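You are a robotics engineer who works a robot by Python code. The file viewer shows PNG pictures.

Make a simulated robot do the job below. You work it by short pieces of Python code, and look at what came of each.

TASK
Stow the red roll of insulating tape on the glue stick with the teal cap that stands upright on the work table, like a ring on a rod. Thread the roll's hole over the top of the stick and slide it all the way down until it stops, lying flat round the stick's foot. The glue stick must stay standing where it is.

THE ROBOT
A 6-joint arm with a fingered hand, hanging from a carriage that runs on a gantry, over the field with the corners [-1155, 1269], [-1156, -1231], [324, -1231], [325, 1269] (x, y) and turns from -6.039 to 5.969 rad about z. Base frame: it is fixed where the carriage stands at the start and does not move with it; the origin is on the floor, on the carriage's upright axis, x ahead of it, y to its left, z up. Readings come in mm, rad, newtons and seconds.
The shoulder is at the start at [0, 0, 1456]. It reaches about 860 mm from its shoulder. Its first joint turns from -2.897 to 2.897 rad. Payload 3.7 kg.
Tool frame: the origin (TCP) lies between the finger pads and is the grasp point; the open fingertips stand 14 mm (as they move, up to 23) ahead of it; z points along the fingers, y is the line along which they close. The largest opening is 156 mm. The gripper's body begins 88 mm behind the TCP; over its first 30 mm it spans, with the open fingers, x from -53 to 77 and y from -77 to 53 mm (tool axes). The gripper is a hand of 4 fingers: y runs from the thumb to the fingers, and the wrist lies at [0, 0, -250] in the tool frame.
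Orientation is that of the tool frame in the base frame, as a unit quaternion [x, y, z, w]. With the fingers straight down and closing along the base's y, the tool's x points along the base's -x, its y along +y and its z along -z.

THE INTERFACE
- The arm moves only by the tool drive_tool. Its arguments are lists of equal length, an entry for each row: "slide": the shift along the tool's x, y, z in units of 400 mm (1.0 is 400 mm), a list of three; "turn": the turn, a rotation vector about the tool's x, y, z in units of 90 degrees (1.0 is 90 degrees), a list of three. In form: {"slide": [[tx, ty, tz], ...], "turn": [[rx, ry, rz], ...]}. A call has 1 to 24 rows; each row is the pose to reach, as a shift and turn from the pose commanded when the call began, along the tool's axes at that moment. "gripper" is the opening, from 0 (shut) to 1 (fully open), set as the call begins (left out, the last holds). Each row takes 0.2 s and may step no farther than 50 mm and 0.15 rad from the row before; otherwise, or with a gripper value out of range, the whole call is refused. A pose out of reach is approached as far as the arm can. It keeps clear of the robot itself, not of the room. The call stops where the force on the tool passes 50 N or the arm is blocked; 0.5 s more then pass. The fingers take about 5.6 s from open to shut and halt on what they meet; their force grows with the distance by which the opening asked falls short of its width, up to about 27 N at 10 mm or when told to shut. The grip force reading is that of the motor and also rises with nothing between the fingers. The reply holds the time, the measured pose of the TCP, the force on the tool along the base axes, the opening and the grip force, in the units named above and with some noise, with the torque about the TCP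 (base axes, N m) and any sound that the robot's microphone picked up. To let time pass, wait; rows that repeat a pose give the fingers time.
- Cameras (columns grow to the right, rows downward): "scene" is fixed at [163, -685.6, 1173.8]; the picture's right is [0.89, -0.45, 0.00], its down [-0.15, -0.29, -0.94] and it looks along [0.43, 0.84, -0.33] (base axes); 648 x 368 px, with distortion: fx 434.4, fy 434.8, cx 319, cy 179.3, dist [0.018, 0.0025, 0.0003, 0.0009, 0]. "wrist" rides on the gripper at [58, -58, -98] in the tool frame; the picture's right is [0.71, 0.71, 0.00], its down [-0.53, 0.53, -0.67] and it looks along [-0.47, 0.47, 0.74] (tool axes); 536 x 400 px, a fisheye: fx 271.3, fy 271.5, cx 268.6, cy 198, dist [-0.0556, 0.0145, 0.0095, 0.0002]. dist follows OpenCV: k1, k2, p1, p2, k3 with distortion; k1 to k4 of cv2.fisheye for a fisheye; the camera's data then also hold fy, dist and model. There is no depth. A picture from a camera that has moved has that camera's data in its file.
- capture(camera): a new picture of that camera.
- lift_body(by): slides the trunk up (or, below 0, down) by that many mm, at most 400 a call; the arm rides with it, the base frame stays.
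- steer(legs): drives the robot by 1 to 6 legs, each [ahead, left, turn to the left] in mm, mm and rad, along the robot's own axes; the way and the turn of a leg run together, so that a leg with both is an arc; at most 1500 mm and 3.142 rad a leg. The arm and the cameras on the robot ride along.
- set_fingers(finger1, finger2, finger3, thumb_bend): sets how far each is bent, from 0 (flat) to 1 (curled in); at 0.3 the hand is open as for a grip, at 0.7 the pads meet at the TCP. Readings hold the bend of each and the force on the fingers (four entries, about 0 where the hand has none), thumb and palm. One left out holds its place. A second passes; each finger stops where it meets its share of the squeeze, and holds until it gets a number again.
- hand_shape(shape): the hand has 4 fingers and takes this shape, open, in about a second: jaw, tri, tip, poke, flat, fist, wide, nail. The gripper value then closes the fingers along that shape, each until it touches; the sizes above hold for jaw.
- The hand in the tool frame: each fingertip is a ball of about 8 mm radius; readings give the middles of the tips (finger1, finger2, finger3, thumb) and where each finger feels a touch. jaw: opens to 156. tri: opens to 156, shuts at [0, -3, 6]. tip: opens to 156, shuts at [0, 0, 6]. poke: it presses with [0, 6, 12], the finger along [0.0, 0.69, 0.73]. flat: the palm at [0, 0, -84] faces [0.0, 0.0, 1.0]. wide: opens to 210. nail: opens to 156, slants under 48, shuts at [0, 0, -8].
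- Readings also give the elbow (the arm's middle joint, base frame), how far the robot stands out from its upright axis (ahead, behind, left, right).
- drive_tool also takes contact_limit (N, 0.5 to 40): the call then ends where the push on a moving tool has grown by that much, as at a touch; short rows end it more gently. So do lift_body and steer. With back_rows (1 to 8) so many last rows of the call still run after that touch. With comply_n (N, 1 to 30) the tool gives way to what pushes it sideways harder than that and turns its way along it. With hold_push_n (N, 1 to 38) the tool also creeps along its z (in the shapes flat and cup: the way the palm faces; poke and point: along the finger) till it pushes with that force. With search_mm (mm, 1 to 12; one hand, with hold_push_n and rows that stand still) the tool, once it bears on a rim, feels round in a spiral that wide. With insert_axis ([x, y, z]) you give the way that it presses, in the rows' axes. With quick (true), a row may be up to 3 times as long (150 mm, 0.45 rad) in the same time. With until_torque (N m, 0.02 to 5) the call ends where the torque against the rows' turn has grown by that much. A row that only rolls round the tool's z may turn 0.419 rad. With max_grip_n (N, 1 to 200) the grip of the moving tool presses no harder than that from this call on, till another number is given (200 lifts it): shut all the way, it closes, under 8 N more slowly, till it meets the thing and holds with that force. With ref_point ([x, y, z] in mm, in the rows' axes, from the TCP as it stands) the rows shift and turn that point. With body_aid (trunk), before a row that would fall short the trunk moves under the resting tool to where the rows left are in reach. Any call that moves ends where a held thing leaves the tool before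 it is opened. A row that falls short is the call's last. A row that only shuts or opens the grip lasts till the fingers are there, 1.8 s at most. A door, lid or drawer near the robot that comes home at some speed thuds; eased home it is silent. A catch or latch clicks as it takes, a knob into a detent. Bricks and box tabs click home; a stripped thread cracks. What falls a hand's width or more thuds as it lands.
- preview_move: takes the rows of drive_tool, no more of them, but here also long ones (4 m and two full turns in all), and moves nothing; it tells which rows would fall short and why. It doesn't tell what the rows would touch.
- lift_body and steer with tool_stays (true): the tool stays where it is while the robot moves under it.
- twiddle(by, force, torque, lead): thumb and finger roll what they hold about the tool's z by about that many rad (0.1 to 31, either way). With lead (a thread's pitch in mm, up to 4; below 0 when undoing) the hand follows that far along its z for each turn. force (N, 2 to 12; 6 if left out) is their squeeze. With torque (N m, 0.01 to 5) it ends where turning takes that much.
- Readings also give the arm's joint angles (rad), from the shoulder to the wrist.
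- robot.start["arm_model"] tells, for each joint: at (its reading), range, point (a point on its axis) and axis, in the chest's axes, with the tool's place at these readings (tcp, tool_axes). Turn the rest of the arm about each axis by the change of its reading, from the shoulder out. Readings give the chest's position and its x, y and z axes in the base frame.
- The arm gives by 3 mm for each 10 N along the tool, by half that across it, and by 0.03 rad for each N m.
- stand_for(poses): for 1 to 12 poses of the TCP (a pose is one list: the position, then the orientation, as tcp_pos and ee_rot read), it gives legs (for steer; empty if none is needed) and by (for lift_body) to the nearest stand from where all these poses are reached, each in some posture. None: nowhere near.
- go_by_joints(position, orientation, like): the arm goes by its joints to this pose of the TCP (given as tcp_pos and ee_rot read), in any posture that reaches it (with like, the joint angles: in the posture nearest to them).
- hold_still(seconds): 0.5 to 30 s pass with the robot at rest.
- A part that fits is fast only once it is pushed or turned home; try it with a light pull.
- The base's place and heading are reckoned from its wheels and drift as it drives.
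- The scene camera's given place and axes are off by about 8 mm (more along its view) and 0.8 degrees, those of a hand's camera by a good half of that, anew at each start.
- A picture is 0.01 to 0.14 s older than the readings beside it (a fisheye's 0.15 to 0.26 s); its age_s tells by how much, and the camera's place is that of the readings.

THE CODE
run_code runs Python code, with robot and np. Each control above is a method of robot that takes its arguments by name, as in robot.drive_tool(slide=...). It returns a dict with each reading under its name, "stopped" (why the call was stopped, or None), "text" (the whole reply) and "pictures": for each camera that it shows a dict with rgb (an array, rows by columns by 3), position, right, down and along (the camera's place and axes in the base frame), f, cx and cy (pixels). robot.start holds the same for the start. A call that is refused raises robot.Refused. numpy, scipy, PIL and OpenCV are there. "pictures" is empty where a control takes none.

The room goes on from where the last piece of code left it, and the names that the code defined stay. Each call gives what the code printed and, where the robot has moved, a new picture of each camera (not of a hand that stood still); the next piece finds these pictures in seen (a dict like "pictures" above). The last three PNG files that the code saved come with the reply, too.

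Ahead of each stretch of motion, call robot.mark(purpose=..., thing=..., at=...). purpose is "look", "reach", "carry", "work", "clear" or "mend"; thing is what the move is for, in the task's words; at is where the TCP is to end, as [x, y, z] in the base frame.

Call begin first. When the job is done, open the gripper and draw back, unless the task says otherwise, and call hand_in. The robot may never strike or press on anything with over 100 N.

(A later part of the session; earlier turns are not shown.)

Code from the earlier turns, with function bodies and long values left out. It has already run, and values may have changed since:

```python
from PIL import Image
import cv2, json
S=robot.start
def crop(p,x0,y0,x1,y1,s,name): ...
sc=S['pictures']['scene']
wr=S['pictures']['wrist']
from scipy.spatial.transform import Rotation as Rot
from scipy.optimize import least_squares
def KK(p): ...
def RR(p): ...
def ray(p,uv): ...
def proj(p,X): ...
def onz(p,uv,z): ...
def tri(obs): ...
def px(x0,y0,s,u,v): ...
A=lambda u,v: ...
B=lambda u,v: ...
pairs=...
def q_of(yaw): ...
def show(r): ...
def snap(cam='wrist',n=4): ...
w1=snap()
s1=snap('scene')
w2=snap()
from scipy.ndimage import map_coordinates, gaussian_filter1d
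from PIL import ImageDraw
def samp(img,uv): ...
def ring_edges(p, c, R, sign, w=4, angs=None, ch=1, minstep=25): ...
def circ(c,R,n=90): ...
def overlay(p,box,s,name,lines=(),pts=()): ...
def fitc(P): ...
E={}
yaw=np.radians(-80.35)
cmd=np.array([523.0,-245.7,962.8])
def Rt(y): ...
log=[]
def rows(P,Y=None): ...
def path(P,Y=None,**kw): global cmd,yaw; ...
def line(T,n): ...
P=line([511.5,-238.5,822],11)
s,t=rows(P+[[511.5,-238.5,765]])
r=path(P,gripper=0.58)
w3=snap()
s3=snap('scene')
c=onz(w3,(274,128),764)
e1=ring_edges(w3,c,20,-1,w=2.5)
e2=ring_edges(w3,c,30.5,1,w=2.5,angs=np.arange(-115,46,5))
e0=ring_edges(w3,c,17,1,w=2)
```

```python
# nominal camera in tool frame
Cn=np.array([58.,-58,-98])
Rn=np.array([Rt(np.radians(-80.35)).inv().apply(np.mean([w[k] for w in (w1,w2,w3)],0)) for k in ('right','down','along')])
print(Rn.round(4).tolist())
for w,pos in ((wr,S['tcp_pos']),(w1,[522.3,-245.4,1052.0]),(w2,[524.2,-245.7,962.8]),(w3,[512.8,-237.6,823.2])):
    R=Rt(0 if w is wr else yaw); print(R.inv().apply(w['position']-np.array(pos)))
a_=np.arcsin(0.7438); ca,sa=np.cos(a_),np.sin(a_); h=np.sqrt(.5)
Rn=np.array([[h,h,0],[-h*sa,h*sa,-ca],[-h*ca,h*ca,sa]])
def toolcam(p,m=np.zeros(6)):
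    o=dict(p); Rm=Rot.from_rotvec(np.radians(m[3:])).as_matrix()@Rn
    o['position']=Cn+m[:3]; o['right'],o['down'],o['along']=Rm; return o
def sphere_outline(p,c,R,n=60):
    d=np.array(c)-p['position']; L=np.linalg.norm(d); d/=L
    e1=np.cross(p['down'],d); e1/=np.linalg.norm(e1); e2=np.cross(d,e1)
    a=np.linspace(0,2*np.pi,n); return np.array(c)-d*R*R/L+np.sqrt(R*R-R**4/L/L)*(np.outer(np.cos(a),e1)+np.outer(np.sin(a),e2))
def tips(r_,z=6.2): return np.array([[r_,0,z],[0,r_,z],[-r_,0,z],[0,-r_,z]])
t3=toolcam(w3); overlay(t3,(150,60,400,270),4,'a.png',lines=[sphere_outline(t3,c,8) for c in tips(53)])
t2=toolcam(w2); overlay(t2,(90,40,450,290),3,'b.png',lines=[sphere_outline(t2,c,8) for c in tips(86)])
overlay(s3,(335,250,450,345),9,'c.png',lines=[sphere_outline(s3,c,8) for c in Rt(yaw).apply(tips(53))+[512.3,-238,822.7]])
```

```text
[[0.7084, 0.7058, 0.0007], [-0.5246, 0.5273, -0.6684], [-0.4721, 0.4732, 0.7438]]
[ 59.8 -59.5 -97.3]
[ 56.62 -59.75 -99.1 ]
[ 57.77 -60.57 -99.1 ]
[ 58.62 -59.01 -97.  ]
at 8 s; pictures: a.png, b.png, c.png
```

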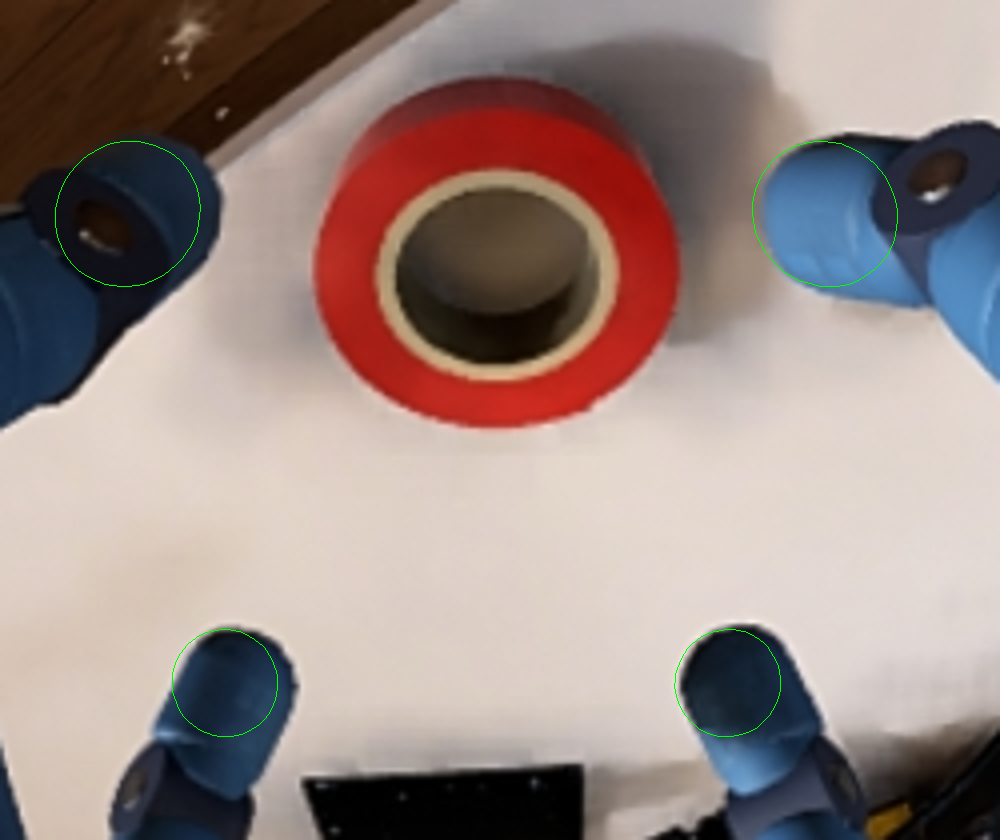

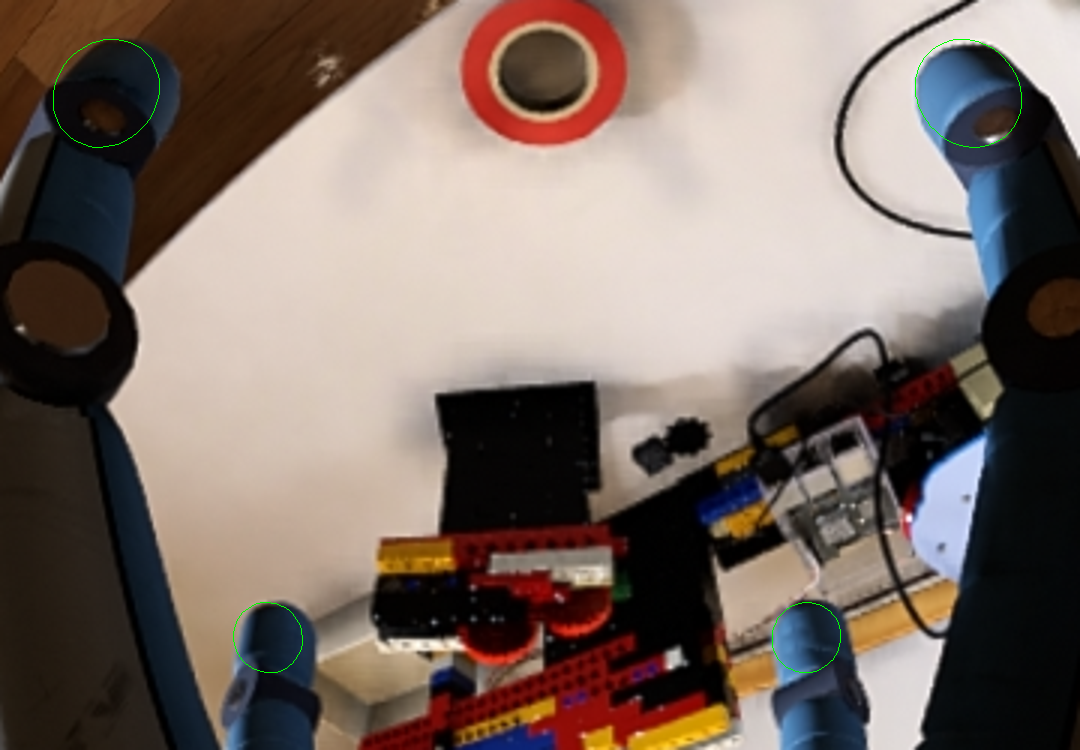

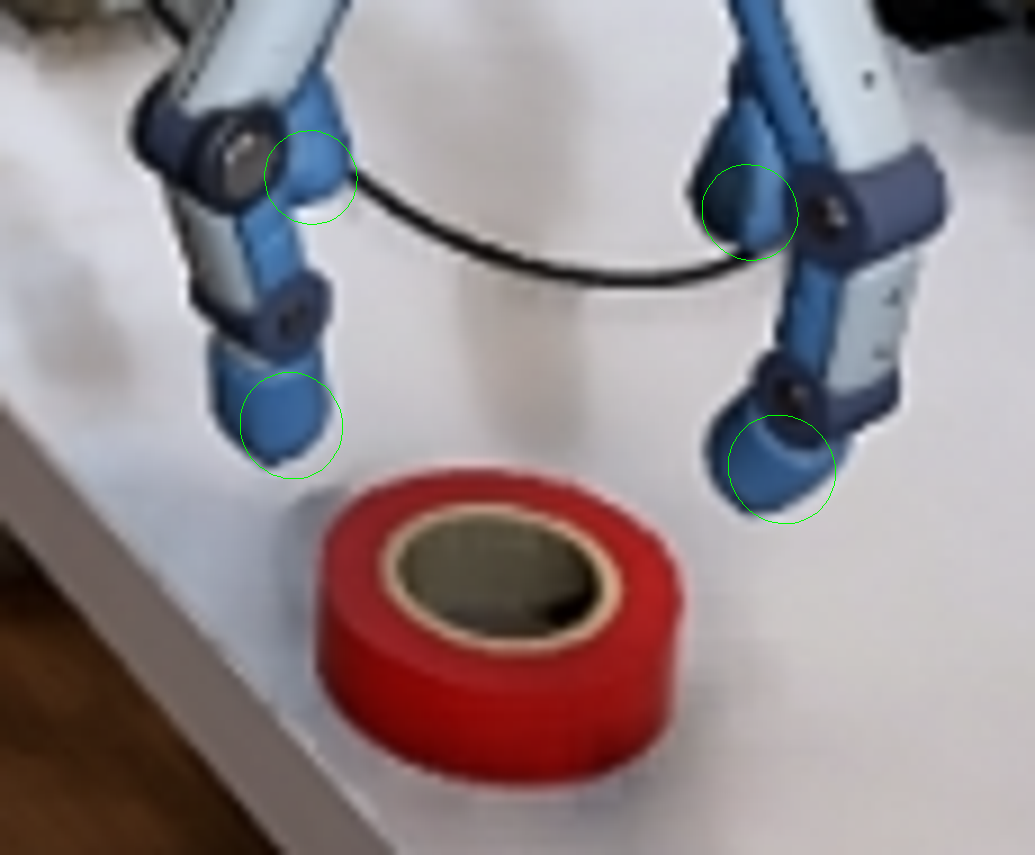

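```python
def mosaic(items,name,half=12,s=10,cols=4):
    W=2*half*s; im=Image.new('RGB',(cols*W,((len(items)+cols-1)//cols)*W))
    for i,(p,uv) in enumerate(items):
        u,v=int(round(uv[0])),int(round(uv[1]))
        t=Image.fromarray(p['rgb']).crop((u-half,v-half,u+half,v+half)).resize((W,W),Image.BICUBIC); d=ImageDraw.Draw(t)
        x,y=(uv[0]-u+half+.5)*s,(uv[1]-v+half+.5)*s; d.line([x-6,y,x+6,y],fill=(255,0,255)); d.line([x,y-6,x,y+6],fill=(255,0,255)); d.text((3,3),str(i),fill=(255,0,0))
        im.paste(t,((i%cols)*W,(i//cols)*W))
    im.save(name)
def corner(p,uv,w=3):
    g=cv2.cvtColor(p['rgb'],cv2.COLOR_RGB2GRAY)
    return cv2.cornerSubPix(g,np.array([[uv]],np.float32),(w,w),(-1,-1),(3,50,.001))[0,0].astype(float)
def green(p,uv,h=8):
    u,v=int(uv[0]),int(uv[1]); a=p['rgb'][v-h:v+h+1,u-h:u+h+1].astype(float); m=np.clip((a[...,1]-a[...,0]-25)/40,0,1)
    yy,xx=np.mgrid[-h:h+1,-h:h+1]; return np.array([u+(m*xx).sum()/m.sum(),v+(m*yy).sum()/m.sum()])
F={'tF':{'w1':corner(w1,(239,141)),'w2':corner(w2,(235,171)),'w3':corner(w3,(225,254)),'sc':corner(s1,(510,361))},
   'tL':{'w1':corner(w1,(284,137)),'w2':corner(w2,(288,166.5)),'w3':corner(w3,(295.5,251)),'sc':corner(s1,(492,324))},
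   'btn':{'w0':green(wr,(88,39)),'w1':green(w1,(430,14)),'w2':green(w2,(466,23)),'sc':green(s1,(346,236))}}
V={'w0':wr,'w1':w1,'w2':w2,'w3':w3,'sc':s1}
mosaic([(V[k],uv) for f in F.values() for k,uv in f.items()],'a.png')
print(F)
for n,f in F.items(): print(n,tri([(V[k],uv) for k,uv in f.items() if k!='sc']))
```

```text
{'tF': {'w1': array([239.01, 141.  ]), 'w2': array([234.62, 171.1 ]), 'w3': array([225.09, 254.17]), 'sc': array([509.17, 361.31])}, 'tL': {'w1': array([283.68, 136.75]), 'w2': array([287.21, 166.53]), 'w3': array([294.36, 250.4 ]), 'sc': array([491.41, 323.87])}, 'btn': {'w0': array([87.72, 38.69]), 'w1': array([429.5 ,  13.47]), 'w2': array([465.71,  22.14]), 'sc': array([346.24, 235.8 ])}}
tF (array([ 619.47, -377.5 ,  737.31]), [np.float64(2.137112748578787), np.float64(0.3833782957282375), np.float64(2.156739898942178)])
tL (array([ 656.74, -308.09,  738.98]), [np.float64(2.1504299216137954), np.float64(0.7881984639144098), np.float64(2.697457668877472)])
btn (array([576.59,  13.21, 761.19]), [np.float64(1.2720920810288978), np.float64(1.748998205529292), np.float64(0.5616270117774586)])
at 8 s; pictures: a.png
```

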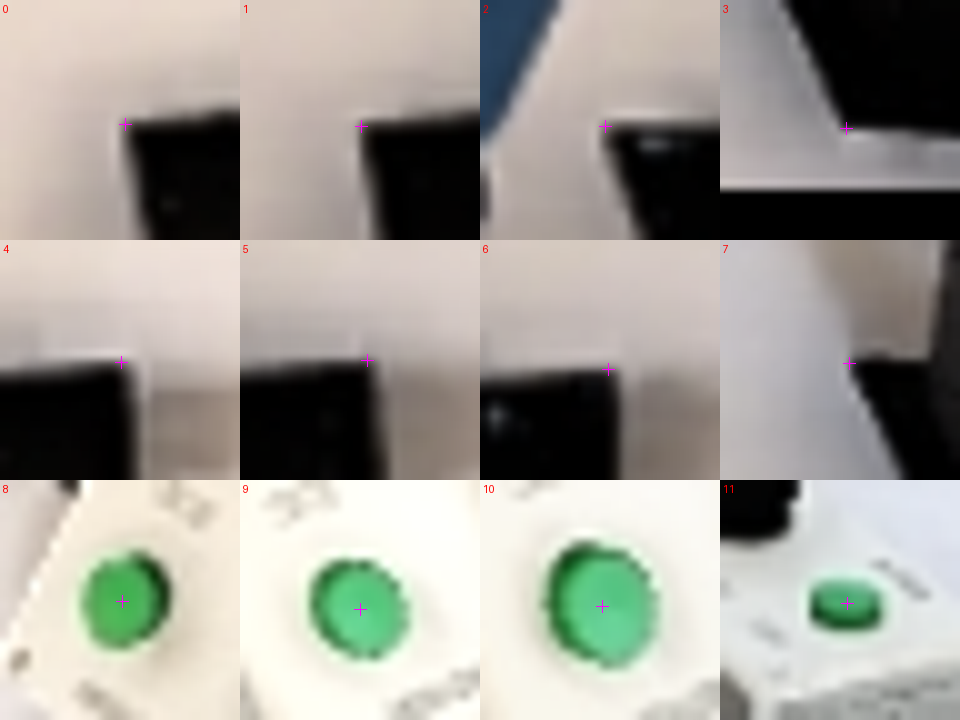

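```python
overlay(s1,(340,110,490,170),7,'a.png',lines=[sphere_outline(s1,c,8) for c in Rt(yaw).apply(tips(86))+[523.0,-245.7,1052.6]])
overlay(sc,(185,65,290,110),10,'b.png',lines=[sphere_outline(sc,c,8) for c in Rt(0).apply(tips(86))+[428.5,270.4,1052.4]])
```

```text
at 8 s; pictures: a.png, b.png
```

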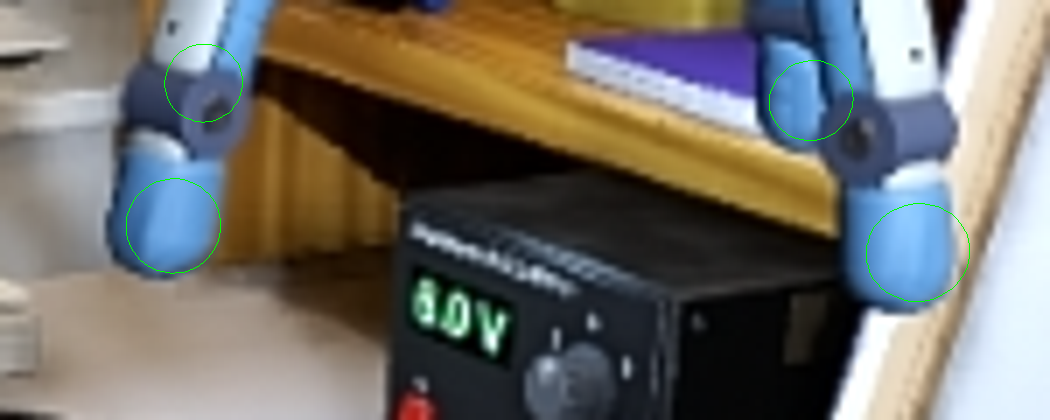

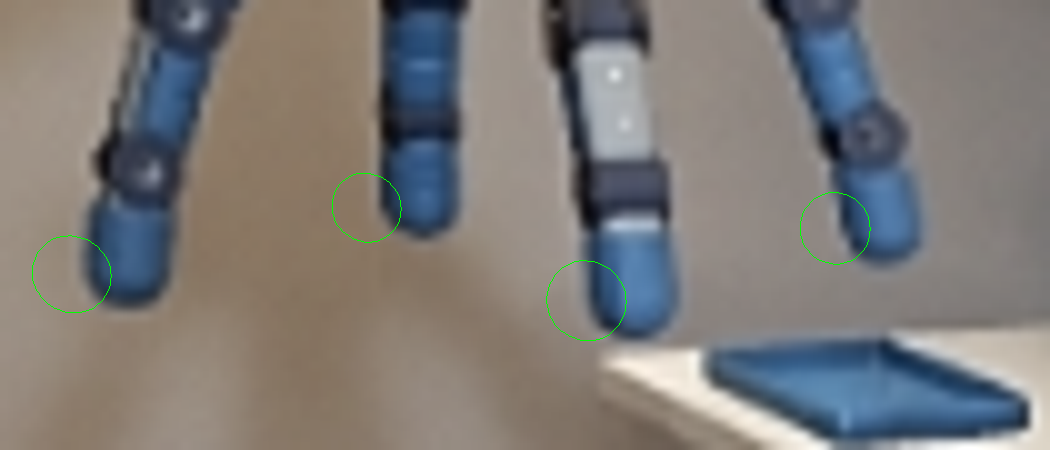

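```python
F['tL']['w1']+=[.7,0];F['tL']['w2']+=[.7,0];F['tL']['w3']+=[.9,0]
F['ring']={}
for n in ('w1','w2','w3','sc'):
    x=fitc(onz(E[n][0],E[n][1],762))[0]; F['ring'][n]=proj(E[n][0],[x[0],x[1],762])[0]
for k in ('p1','p2','p3','p4','corner'): F[k]={'sc':np.array(pairs[k][0]),'w0':np.array(pairs[k][1])}
F['foot']={'sc':np.array(px(310,160,14,472,690)),'w0':np.array(B(425,645))}
SIG={'ring':.2,'foot':1.2,'corner':1.}
def campos_tcp(w,y): return w['position']-Rt(y).apply([58.4,-58.4,-98])
POSE={'w0':(np.array([428.5,270.4,1052.4]),0.)}
for n,w,pos in (('w1',w1,[522.3,-245.4,1052.0]),('w2',w2,[524.2,-245.7,962.8]),('w3',w3,[512.8,-237.6,823.2])): print(campos_tcp(w,yaw),pos)
POSE['w1']=(np.array([522.7,-246.2,1052.9]),yaw);POSE['w2']=(np.array([522.7,-246.2,962.9]),yaw);POSE['w3']=(np.array([511.7,-238.5,822.4]),yaw)
tw=[(c,proj(t3,c)[0]+o) for c,o in zip(tips(53),[(3.7,.5),(3.2,.5),(3.2,0),(3.7,-1.5)])]+[(c,proj(t3,c)[0]+o) for c,o in zip(tips(86),[(3.5,2),(2.7,.5),(2.7,0),(3.5,0)])]
print([u for c,u in tw[:4]])
ts=[('w3',c,proj(s3,Rt(yaw).apply(c)+[512.3,-238,822.7])[0]+(-1.6,-1.6)) for c in tips(53)]+[('w1',c,proj(s1,Rt(yaw).apply(c)+[523.0,-245.7,1052.6])[0]+(-1.7,.4)) for c in tips(86)]+[('w0',c,proj(sc,Rt(0).apply(c)+[428.5,270.4,1052.4])[0]+(5.1,-.6)) for c in tips(86)]
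def wcam(p,m,pos,y,dr=np.zeros(3)):
    t=toolcam(p,m); R=Rot.from_rotvec(np.radians(dr))*Rt(y)
    t['position']=R.apply(t['position'])+pos
    for k in ('right','down','along'): t[k]=R.apply(t[k])
    return t
def scam(p,m):
    o=dict(p); o['position']=sc['position']+m[:3]; o['right'],o['down'],o['along']=Rot.from_rotvec(np.radians(m[3:])).as_matrix()@RR(sc); return o
def BA():
    vn=list(POSE); fn=list(F)
    def unpack(x):
        m,ms=x[:6],x[6:12]; d=x[12:12+6*len(vn)].reshape(-1,6); X=x[12+6*len(vn):].reshape(-1,3)
        cams={n:wcam(V[n],m,POSE[n][0]+d[i,:3],POSE[n][1],d[i,3:]) for i,n in enumerate(vn)}; cams['sc']=scam(V['sc'],ms)
        return m,ms,d,X,cams
    def res(x):
        m,ms,d,X,cams=unpack(x); o=[m/[3,3,3,.45,.45,.45],ms/[8,8,8,.7,.7,.7]]
        for i,n in enumerate(vn): o.append(d[i]/([6,6,.6,.1,.1,.7] if n=='w0' else [.5,.5,.5,.08,.08,.08]))
        for j,f in enumerate(fn):
            for n,uv in F[f].items(): o.append((proj(cams[n],X[j])[0]-uv)/SIG.get(f,.5))
        t=toolcam(w3,m); o.append(((proj(t,[c for c,u in tw])-[u for c,u in tw])/1.2).ravel())
        for n,c,u in ts:
            i=vn.index(n); o.append((proj(cams['sc'],(Rot.from_rotvec(np.radians(d[i,3:]))*Rt(POSE[n][1])).apply(c)+POSE[n][0]+d[i,:3])[0]-u)/1.2)
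        return np.concatenate(o)
    x0=np.r_[np.zeros(12+6*len(vn)),np.concatenate([tri([(V[k],uv) for k,uv in F[f].items()])[0] for f in fn])]
    o=least_squares(res,x0,loss='soft_l1',f_scale=2); sd=np.sqrt(np.diag(np.linalg.inv(o.jac.T@o.jac)))
    m,ms,d,X,cams=unpack(o.x); print('cost',o.cost,len(o.fun)-len(x0)); print(m,sd[:6]);print(ms,sd[6:12]);print(d)
    for j,f in enumerate(fn): print(f,X[j],sd[12+6*len(vn):].reshape(-1,3)[j])
    return m,ms,dict(zip(fn,X)),cams
m,ms,X,cams=BA()
c=X['ring']; print([fitc(onz(cams['w3'],e,c[2])) for e in (e0,e1,e2)],[fitc(onz(cams[n],E[n][1],c[2]))[0] for n in E])
Ro=fitc(onz(cams['w3'],e2,c[2]))[0][2]; Ri=fitc(onz(cams['w3'],e0,c[2]))[0][2]
L=[circ(c,Ro),circ(c-[0,0,19],Ro),circ(c-[0,0,19],Ri)]
overlay(cams['w3'],(220,70,330,175),9,'a.png',lines=L); overlay(cams['sc'],(360,290,420,345),16,'b.png',lines=L)
```

```text
[ 521.26 -247.38 1053.1 ] [522.3, -245.4, 1052.0]
[ 522.16 -246.68  963.9 ] [524.2, -245.7, 962.8]
[ 512.16 -237.48  822.2 ] [512.8, -237.6, 823.2]
[array([359.53, 113.45]), array([334.69, 230.81]), array([208.91, 230.31]), array([185.07, 111.45])]
cost 10.388630994204403 66
[-1.92 -1.87 -0.26 -0.15 -0.31 -0.29] [0.5  0.48 0.47 0.16 0.18 0.15]
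[  1.73 -10.14   4.3    0.25   0.54   0.33] [2.93 2.4  2.48 0.18 0.24 0.18]
[[ 2.64 -5.9  -0.07  0.01  0.03 -0.39]
 [ 0.04  0.15 -0.18  0.03 -0.   -0.  ]
 [-0.17  0.    0.    0.01  0.01 -0.01]
 [ 0.1  -0.08  0.2  -0.02 -0.03  0.  ]]
tF [ 616.43 -374.61  740.88] [1.16 1.08 1.32]
tL [ 655.33 -306.3   741.49] [1.28 0.97 1.39]
btn [575.67  10.83 767.13] [1.4  2.02 2.12]
ring [ 513.48 -237.41  760.7 ] [0.66 0.6  1.07]
p1 [486.64 249.59 743.07] [2.25 3.17 2.64]
p2 [487.14 344.24 744.96] [2.71 3.7  3.02]
p3 [581.19 343.07 746.27] [2.91 3.72 3.07]
p4 [581.66 249.33 743.09] [2.45 3.19 2.7 ]
corner [481.35 686.62 742.56] [ 5.16 11.54  7.25]
foot [667.96 186.41 742.92] [3.54 3.69 3.98]
[(array([ 513.43, -237.31,   16.9 ]), np.float64(0.06697357526345726)), (array([ 513.5 , -237.4 ,   20.02]), np.float64(0.06535311021144885)), (array([ 513.37, -237.25,   30.43]), np.float64(0.07824939680582688))] [array([ 513.48, -237.42,   20.36]), array([ 513.55, -237.39,   20.22]), array([ 513.26, -237.43,   20.59]), array([ 513.5 , -237.4 ,   20.02])]
at 8 s; pictures: a.png, b.png
```

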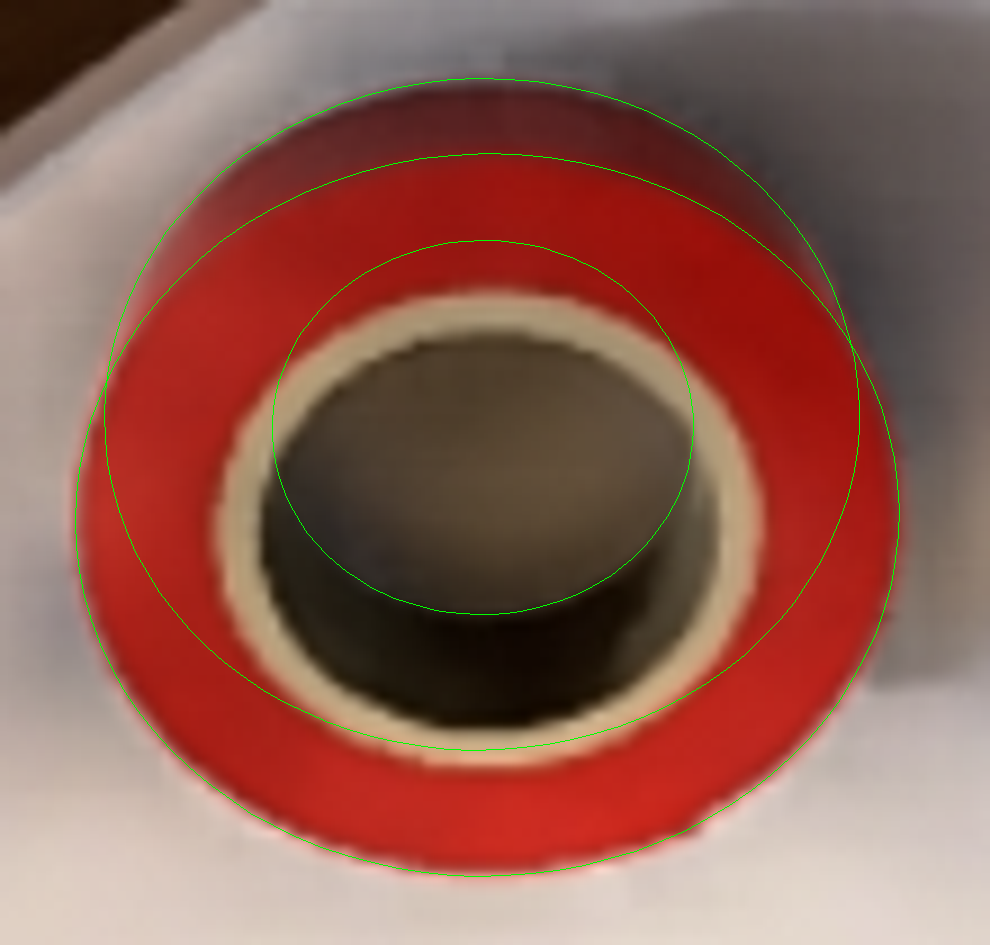

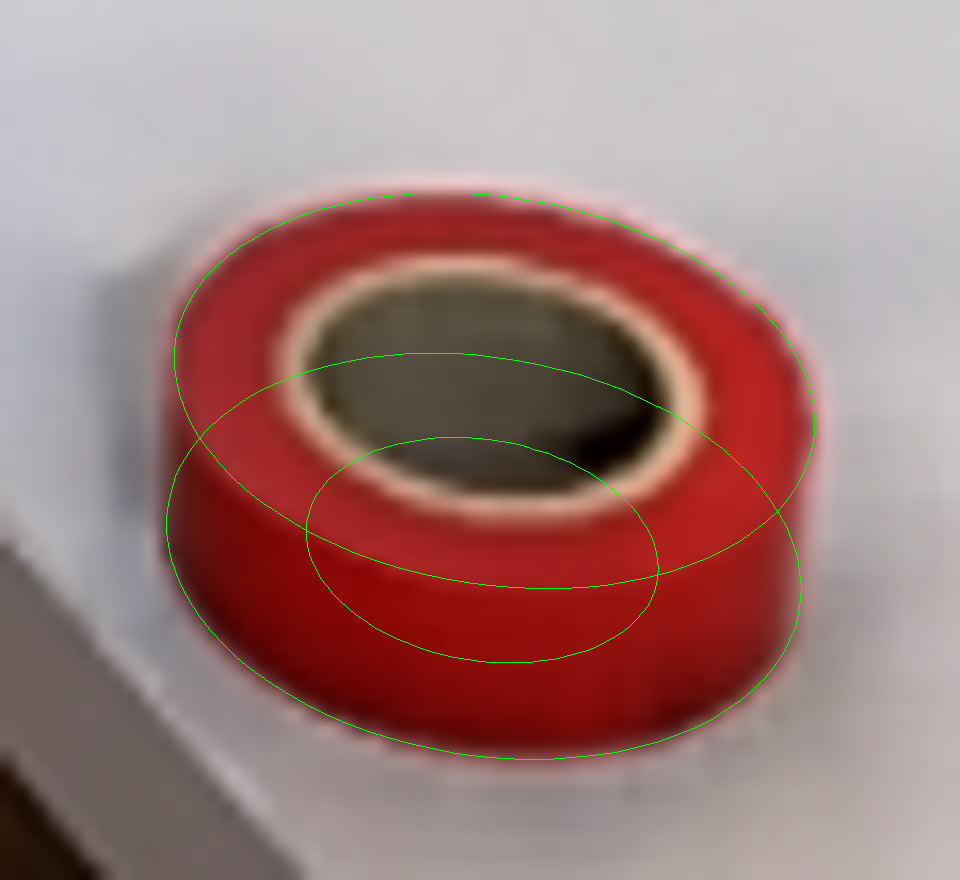

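```python
robot.mark(purpose='reach',thing='red roll of insulating tape',at=[513.2,-237.6,758.5])
r=robot.lift_body(by=-22); print(r['tcp_pos'],r['chest position'],r['stopped']); cmd=cmd-[0,0,22]
P=line([513.2,-237.6,758.5],6); s,t=rows(P); tx=robot.preview_move(slide=s,turn=t)['text']; print(tx)
if tx.startswith('every'):
    r=path(P,gripper=0.46,contact_limit=4); show(r)
    w4=snap(); s4=snap('scene'); overlay(s4,(335,260,450,355),9,'b.png')
```

```text
[513.8, -238.3, 800.4] [184.5, 131.6, 1343.9] None
every row is in reach
fingertips at the last pose, as now bent (base frame): [[506.0, -185.0, 752.0], [567.0, -228.0, 752.0], [524.0, -289.0, 752.0], [463.0, -246.0, 751.0]]
stopped None
t 11.4
tcp_pos [515.3, -236.1, 759.1]
ee_rot [0.645, 0.764, 0.0, -0.001]
force [-0.1, 1.2, 0.9]
ft_torque [0.0, 0.01, -0.02]
gripper_width 71.0
grasp_force 0.1
finger forces [0.0, 0.0, 0.1, 0.0, 0.0, 0.0]
fingertips [[43.3, -0.3, 6.1], [0.2, 43.8, 6.5], [-44.2, -0.1, 5.9], [-0.1, -44.6, 6.8]]
joint angles [-0.562, 0.7, 0.0, 0.625, 0.0, -1.325, -1.009]
robot x, y, heading [185.9, 131.4, -1.403]
chest position [184.5, 131.6, 1344.0]
at 11 s; pictures: scene, wrist, b.png
```

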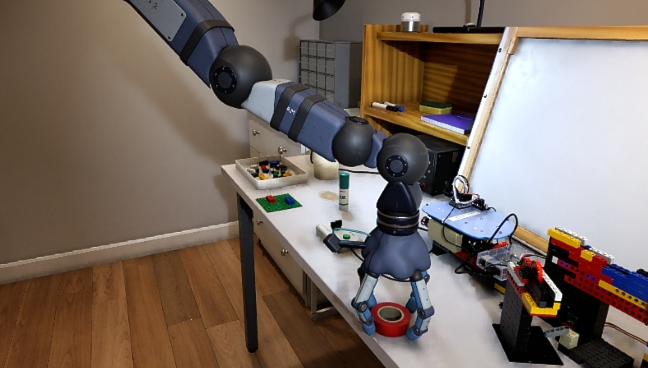

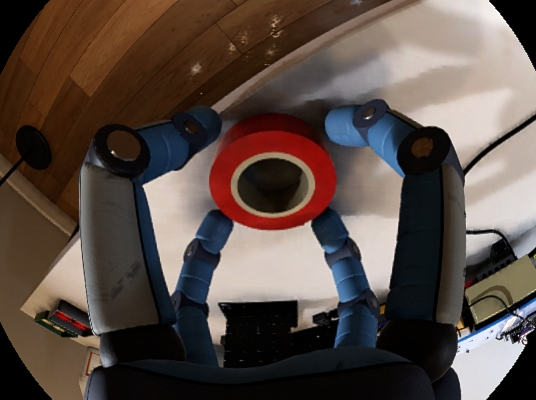

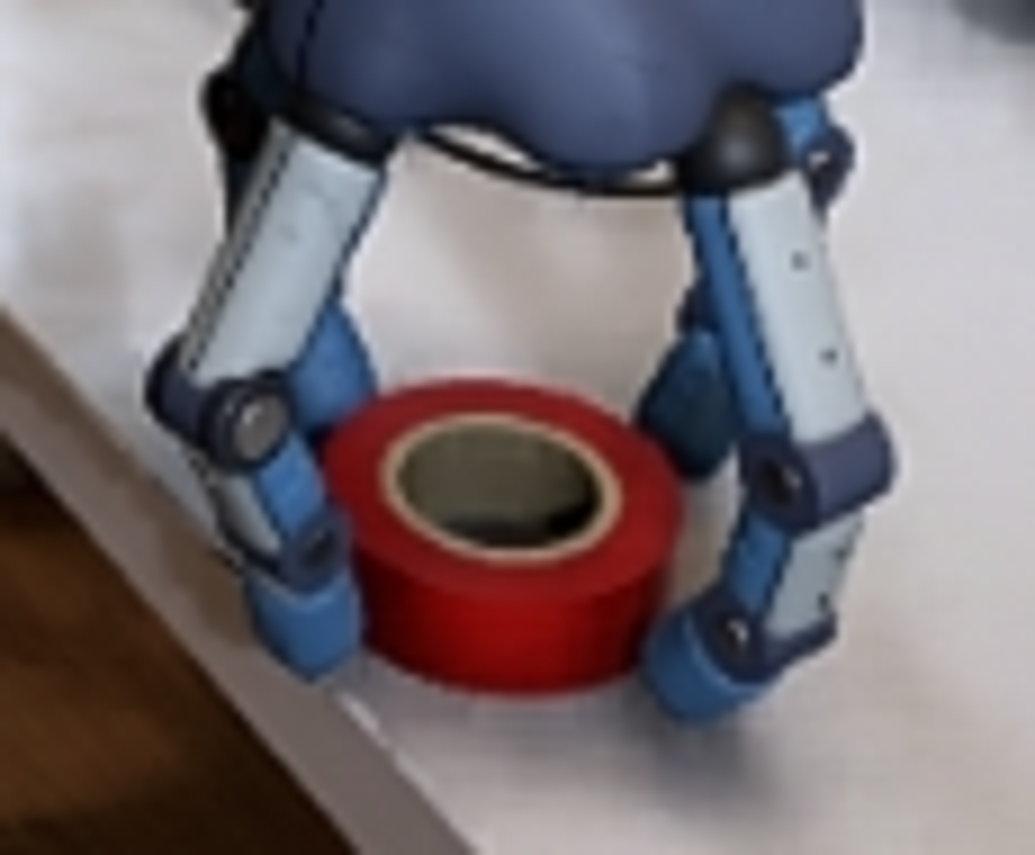

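```python
def ring_in_tool(w,c0=(0,0,-2),R=19.97,Rin=16.93):
    t=toolcam(w,m); c=np.array(c0,float)
    for it in range(2):
        e=ring_edges(t,c,R,-1,w=2.5,minstep=15); ei=ring_edges(t,c,Rin,1,w=1.8,minstep=15)
        def res(x):
            n=np.array([x[3],x[4],1.]); o=[]
            for ee,rr in ((e,R),(ei,Rin)):
                d=ray(t,ee); k=((x[:3]-t['position'])@n)/(d@n); P=t['position']+d*k[:,None]
                o.append(np.linalg.norm(P-x[:3],axis=1)-rr)
            return np.concatenate(o)
        o=least_squares(res,[*c,0,0],loss='soft_l1',f_scale=.15); c=o.x[:3]
    return c,np.degrees(o.x[3:]),np.median(abs(o.fun)),len(e),len(ei)
g=ring_in_tool(w4); print(g)
if np.hypot(*g[0][:2])<2.5 and -5<g[0][2]<0:
    r=path([cmd.copy()]*2,gripper=0,max_grip_n=12); print(r['text'])
    w5=snap(); print(ring_in_tool(w5))
```

```text
(array([ 0.2 , -0.38,  0.34]), array([-0.07, -0.32]), np.float64(0.0636877855503446), 60, 60)
at 11 s; pictures: none, as the robot has not moved
```

```python
print(campos_tcp(w4,yaw))
V['w4']=w4; POSE['w4']=(np.array([513.5,-237.5,758.9]),yaw)
t4=toolcam(w4,m); F['ring']['w4']=proj(t4,g[0])[0]
c4=wcam(w4,m,*POSE['w4'])
print(proj(c4,[X['tF'],X['tL']]))
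F['tF']['w4']=corner(w4,(219,302)); F['tL']['w4']=corner(w4,(297,301))+[.7,0]; print(F['tF']['w4'],F['tL']['w4'])
m,ms,X,cams=BA()
c4s=scam(s4,ms)
overlay(c4s,(335,270,450,355),9,'b.png',lines=[sphere_outline(c4s,c,8) for c in Rt(yaw).apply(tips(43.8))+POSE['w4'][0]])
t4=toolcam(w4,m); overlay(t4,(170,90,380,270),5,'a.png',lines=[sphere_outline(t4,c,8) for c in tips(43.8)])
c=X['ring']
for n in ('w1','w2','w3','w4'):
    p=cams[n]; a=[ring_edges(p,c,17,1,w=2),ring_edges(p,c,20,-1,w=2.5),ring_edges(p,c,30.5,1,w=2.5,angs=np.arange(-115,46,5),minstep=12)]
    print(n,[np.median(np.linalg.norm(onz(p,e,c[2])-c,axis=1)).round(2) for e in a],fitc(onz(p,a[1],c[2]))[0])
```

```text
[ 514.16 -236.08  759.  ]
[[217.92 304.24]
 [297.52 301.9 ]]
[217.58 302.3 ] [296.96 299.61]
cost 13.179033660768718 72
[-1.94 -1.81 -0.48 -0.23 -0.31 -0.27] [0.46 0.45 0.46 0.15 0.17 0.14]
[  0.22 -11.74   5.53   0.3    0.52   0.27] [2.82 2.34 2.43 0.18 0.24 0.18]
[[ 2.5  -4.07 -0.08  0.02  0.03 -0.43]
 [ 0.08  0.11 -0.14  0.03 -0.01 -0.01]
 [-0.23  0.01 -0.07  0.    0.02 -0.01]
 [-0.25  0.07 -0.28 -0.   -0.   -0.  ]
 [ 0.4  -0.13  0.6  -0.01 -0.02  0.02]]
tF [ 616.74 -375.17  739.25] [1.05 0.99 1.04]
tL [ 655.89 -306.63  739.61] [1.16 0.86 1.09]
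btn [575.73  11.72 766.09] [1.35 1.8  2.05]
ring [ 513.37 -237.37  759.42] [0.61 0.5  0.93]
p1 [486.5  251.2  741.88] [2.22 2.98 2.58]
p2 [487.02 346.12 743.78] [2.68 3.5  2.97]
p3 [581.4  344.92 744.95] [2.87 3.51 3.01]
p4 [581.86 250.91 741.75] [2.41 3.   2.63]
corner [481.25 688.91 741.51] [ 5.13 11.34  7.23]
foot [668.48 187.74 741.47] [3.51 3.54 3.92]
w1 [np.float64(16.9), np.float64(20.38), np.float64(30.56)] [ 513.37 -237.36   20.42]
w2 [np.float64(16.95), np.float64(20.31), np.float64(30.63)] [ 513.44 -237.38   20.32]
w3 [np.float64(16.95), np.float64(20.13), np.float64(30.44)] [ 513.42 -237.36   20.13]
w4 [np.float64(16.85), np.float64(19.94), np.float64(30.06)] [ 513.33 -237.37   19.95]
at 11 s; pictures: b.png, a.png
```

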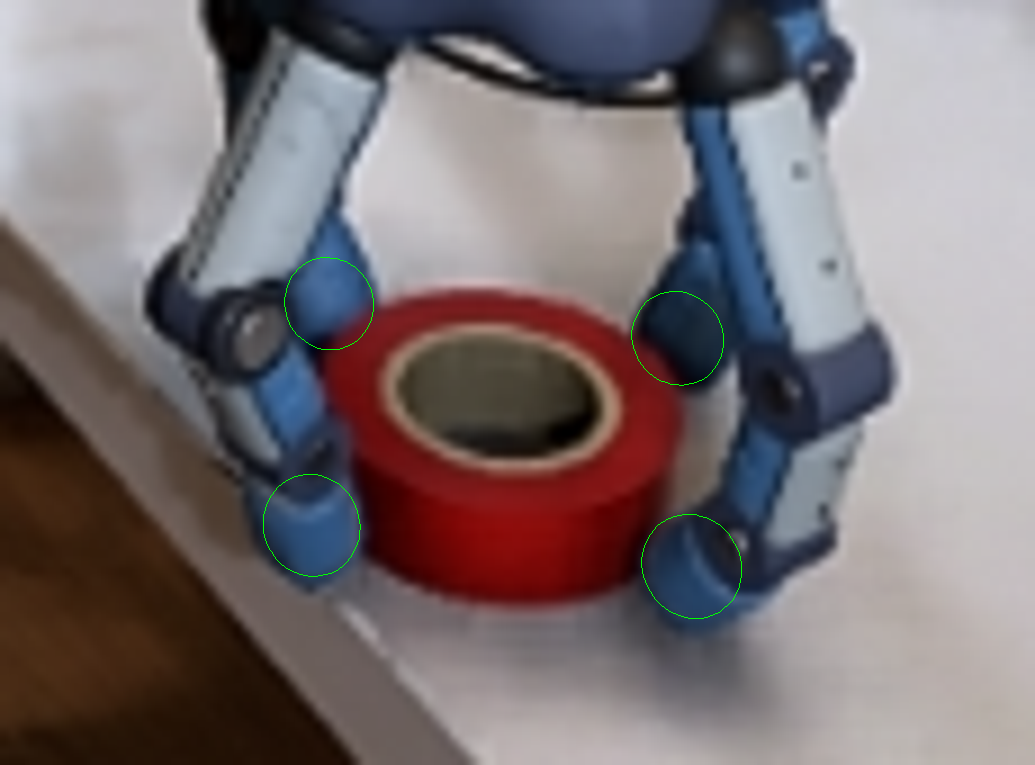

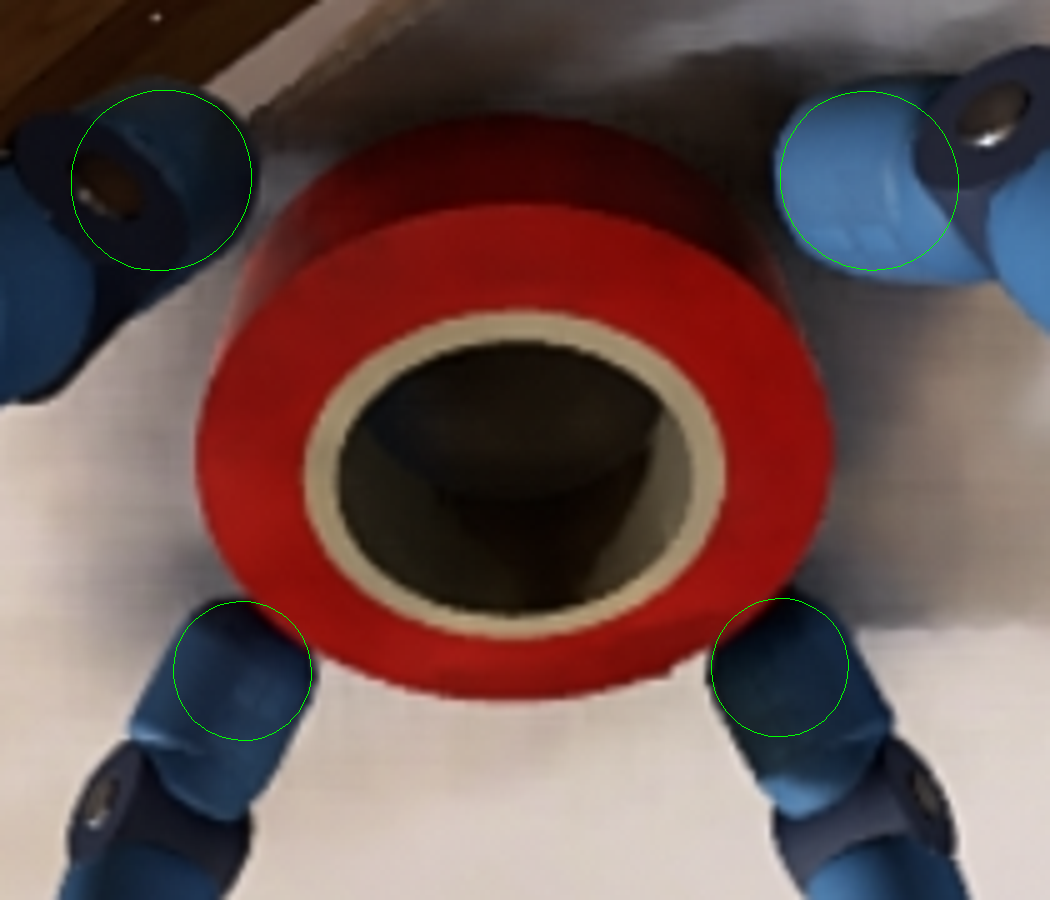

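```python
r=path([np.array([513.0,-237.6,756.5])],contact_limit=4); print(r['stopped'],r['tcp_pos'],r['force'],r['finger forces'])
if r['stopped'] is None:
    r=path([cmd.copy()],gripper=0,max_grip_n=12); print(r['text'])
    w5=snap(); print(ring_in_tool(w5,c0=(0,0,-1.5),R=20.05,Rin=16.95))
```

```text
None [514.6, -236.9, 756.9] [-0.4, 0.1, 0.1] [0.0, 0.0, 0.0, 0.1, 0.0, 0.1]
t: 13.5
tcp_pos: [514.6, -236.9, 756.9]
ee_rot: [0.645, 0.764, 0.0, -0.001]
force: [0.6, 0.5, 0.0]
mean force: [0.16, 0.05, -0.04]
ft_torque: [-0.01, 0.04, -0.03]
gripper_width: 54.1
grasp_force: 12.2
shape: jaw
bend: [0.56, 0.56, 0.56, 0.56]
finger forces: [11.1, 10.8, 10.4, 0.0, 11.1, 0.0]
fingertips: [[35.3, 0.2, 5.9], [0.6, 35.8, 6.0], [-35.8, -0.8, 5.9], [-0.1, -33.9, 5.7]]
touch: [[29.8, 0.9, 5.4], [-0.2, 31.3, 6.3], [-30.1, -0.2, 6.2], [-0.4, -29.2, 6.1]]
joint angles: [-0.562, 0.705, 0.0, 0.609, 0.0, -1.312, -1.009]
elbow: [349.4, -50.2, 1110.0]
joints allow a turn about the tool's z of: [4.014, -1.92]
trunk travel left (down, up): [-491.0, 188.0]
robot x, y, heading: [185.9, 131.4, -1.403]
stands out: [492.0, 94.0, 337.0, 94.0]
chest position: [184.5, 131.6, 1344.0]
chest axes: [[0.1689, -0.9856, 0.0], [0.9856, 0.1689, 0.0], [0.0, 0.0, 1.0]]
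(array([-0.52,  1.32, -2.49]), array([ 0.28, -0.57]), np.float64(0.05102991859816974), 60, 60)
at 14 s; pictures: scene, wrist
```

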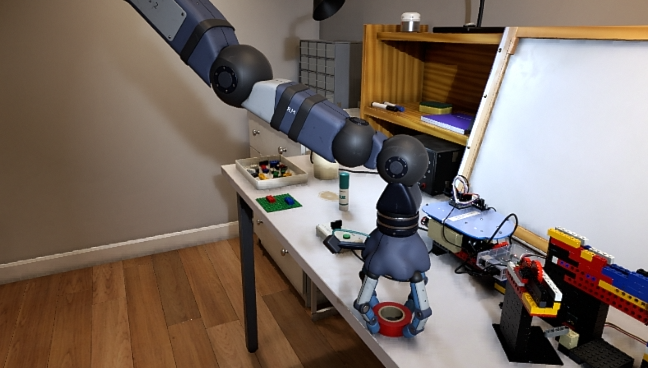

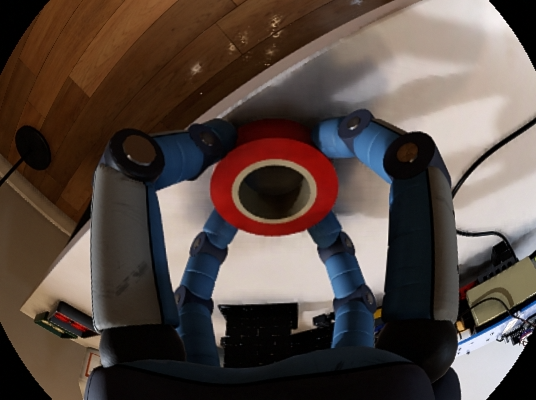

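```python
ST=np.array([669.,189.,740.]); G=cmd.copy(); u=(ST-G)[:2]; D=np.linalg.norm(u); u/=D
for nm,yy in (('a.png',yaw),('b.png',np.radians(-25))):
    im=Image.fromarray(w5['rgb']).resize((1072,800),Image.BICUBIC); d=ImageDraw.Draw(im)
    for b,col in ((200,'yellow'),(150,'lime'),(100,'cyan'),(50,'magenta'),(0,'white')):
        c=wcam(w5,m,np.r_[ST[:2]-u*b,875],yy)
        for z in (0,30,60,95): d.line([tuple(x) for x in proj(c,circ(ST+[0,0,z],12))*2],fill=col)
    im.save(nm)
```

```text
at 14 s; pictures: a.png, b.png
```

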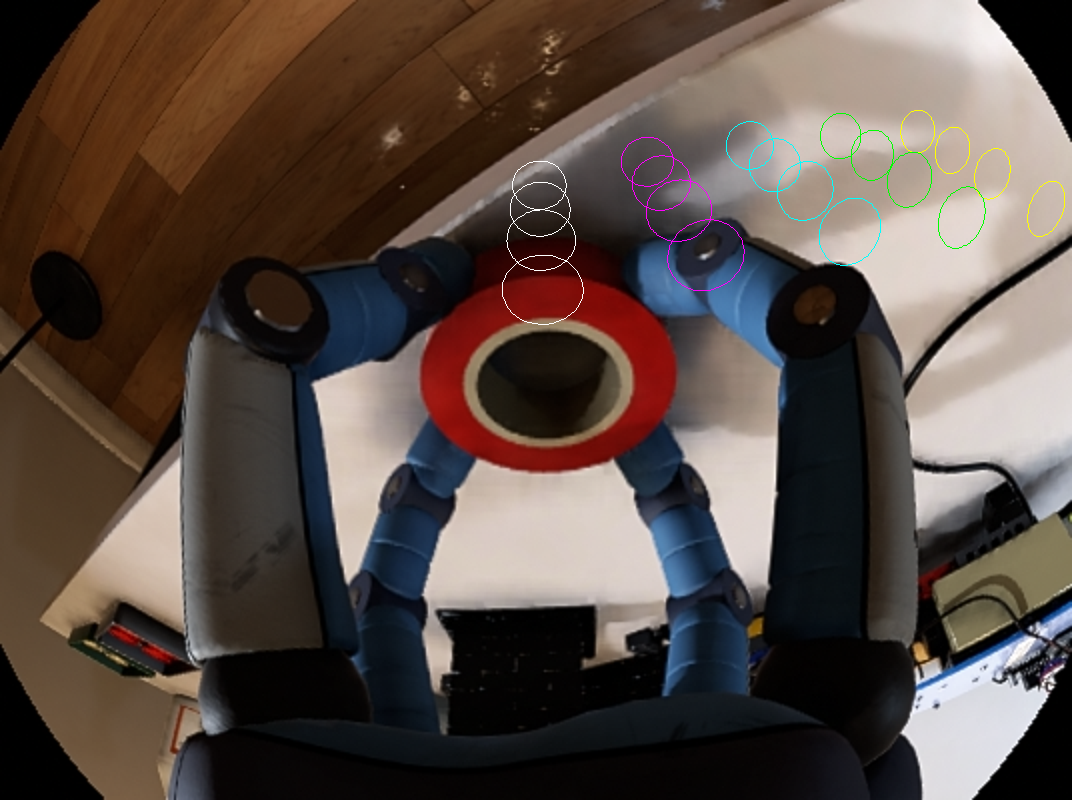

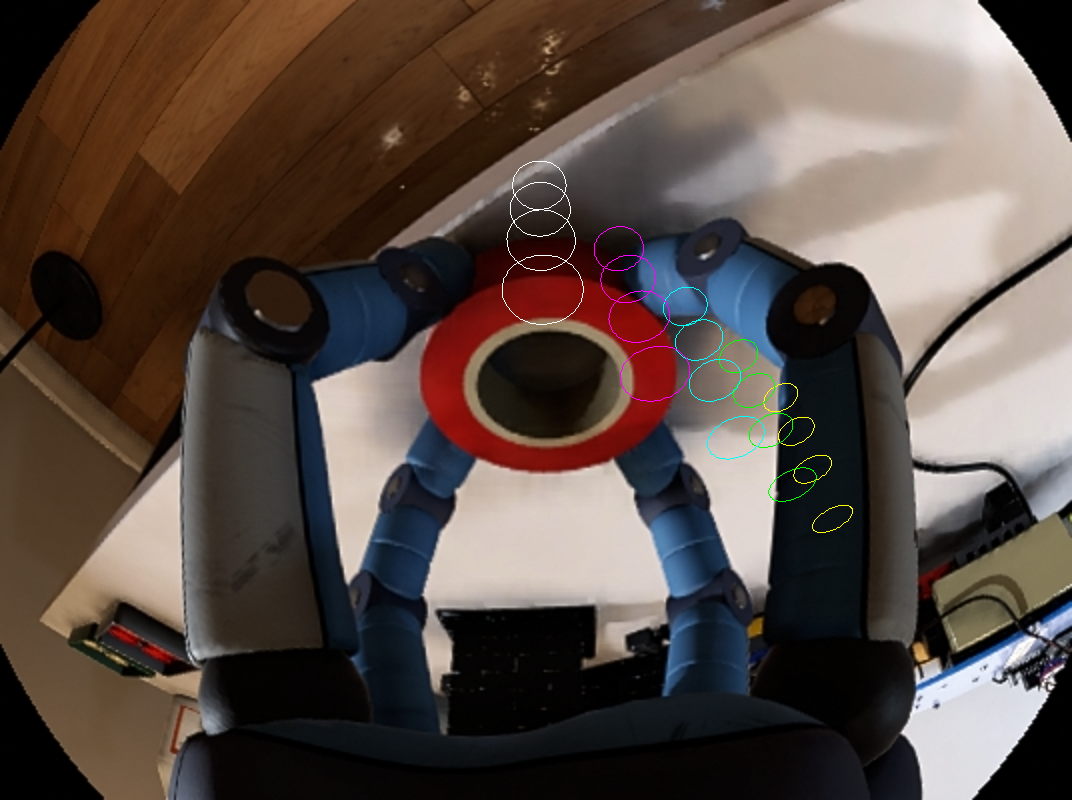

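```python
robot.mark(purpose='carry',thing='red roll of insulating tape',at=[669,189,757])
T=np.r_[ST[:2]-u*110,870]
def bez(C,n):
    t=np.arange(1,n+1)/n; t=t*t*(3-2*t); C=np.array(C,float)
    return [(1-k)**3*C[0]+3*k*(1-k)**2*C[1]+3*k*k*(1-k)*C[2]+k**3*C[3] for k in t]
P=bez([G,G+[0,0,100],np.r_[G[:2]+u*130,868],T],20)
print(np.linalg.norm(np.diff([G]+P,axis=0),axis=1))
s,t=rows(P+[np.r_[ST[:2],868],np.r_[ST[:2],755]]); tx=robot.preview_move(slide=s,turn=t)['text']; print(tx)
if tx.startswith('every'):
    r=path(P); show(r); w6=snap(); s6=snap('scene'); print(campos_tcp(w6,yaw),cmd)
    print(ring_in_tool(w6,c0=(-.5,1.3,-2.5),R=20.05,Rin=16.95))
    c6=wcam(w6,m,cmd,yaw); overlay(c6,(350,45,470,145),9,'a.png')
```

```text
[ 2.16  6.04  9.14 11.49 13.33 15.07 17.12 19.7  22.75 25.99 29.04 31.52
 33.1  33.5  32.53 30.04 25.96 20.31 13.15  4.65]
every row is in reach
fingertips at the last pose, as now bent (base frame): [[664.0, 224.0, 749.0], [705.0, 196.0, 749.0], [676.0, 154.0, 749.0], [636.0, 184.0, 749.0]]
stopped None
t 18.0
tcp_pos [633.4, 85.5, 868.7]
ee_rot [0.645, 0.764, 0.0, -0.001]
force [0.4, -0.2, 0.1]
ft_torque [-0.03, 0.02, 0.0]
gripper_width 54.2
grasp_force 11.9
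finger forces [11.5, 10.7, 9.9, 0.0, 11.9, 0.1]
fingertips [[35.3, 0.2, 5.9], [0.6, 35.8, 6.0], [-34.4, 0.2, 6.3], [-0.1, -33.9, 5.7]]
joint angles [-1.3, 0.485, 0.0, 1.442, -0.002, -1.925, -0.269]
robot x, y, heading [185.9, 131.4, -1.403]
chest position [184.5, 131.6, 1344.0]
[631.86  86.62 870.  ] [631.22  85.69 870.  ]
(array([-0.46,  1.04, -2.66]), array([ 0.36, -0.32]), np.float64(0.04914157477656644), 60, 40)
at 18 s; pictures: scene, wrist, a.png
```

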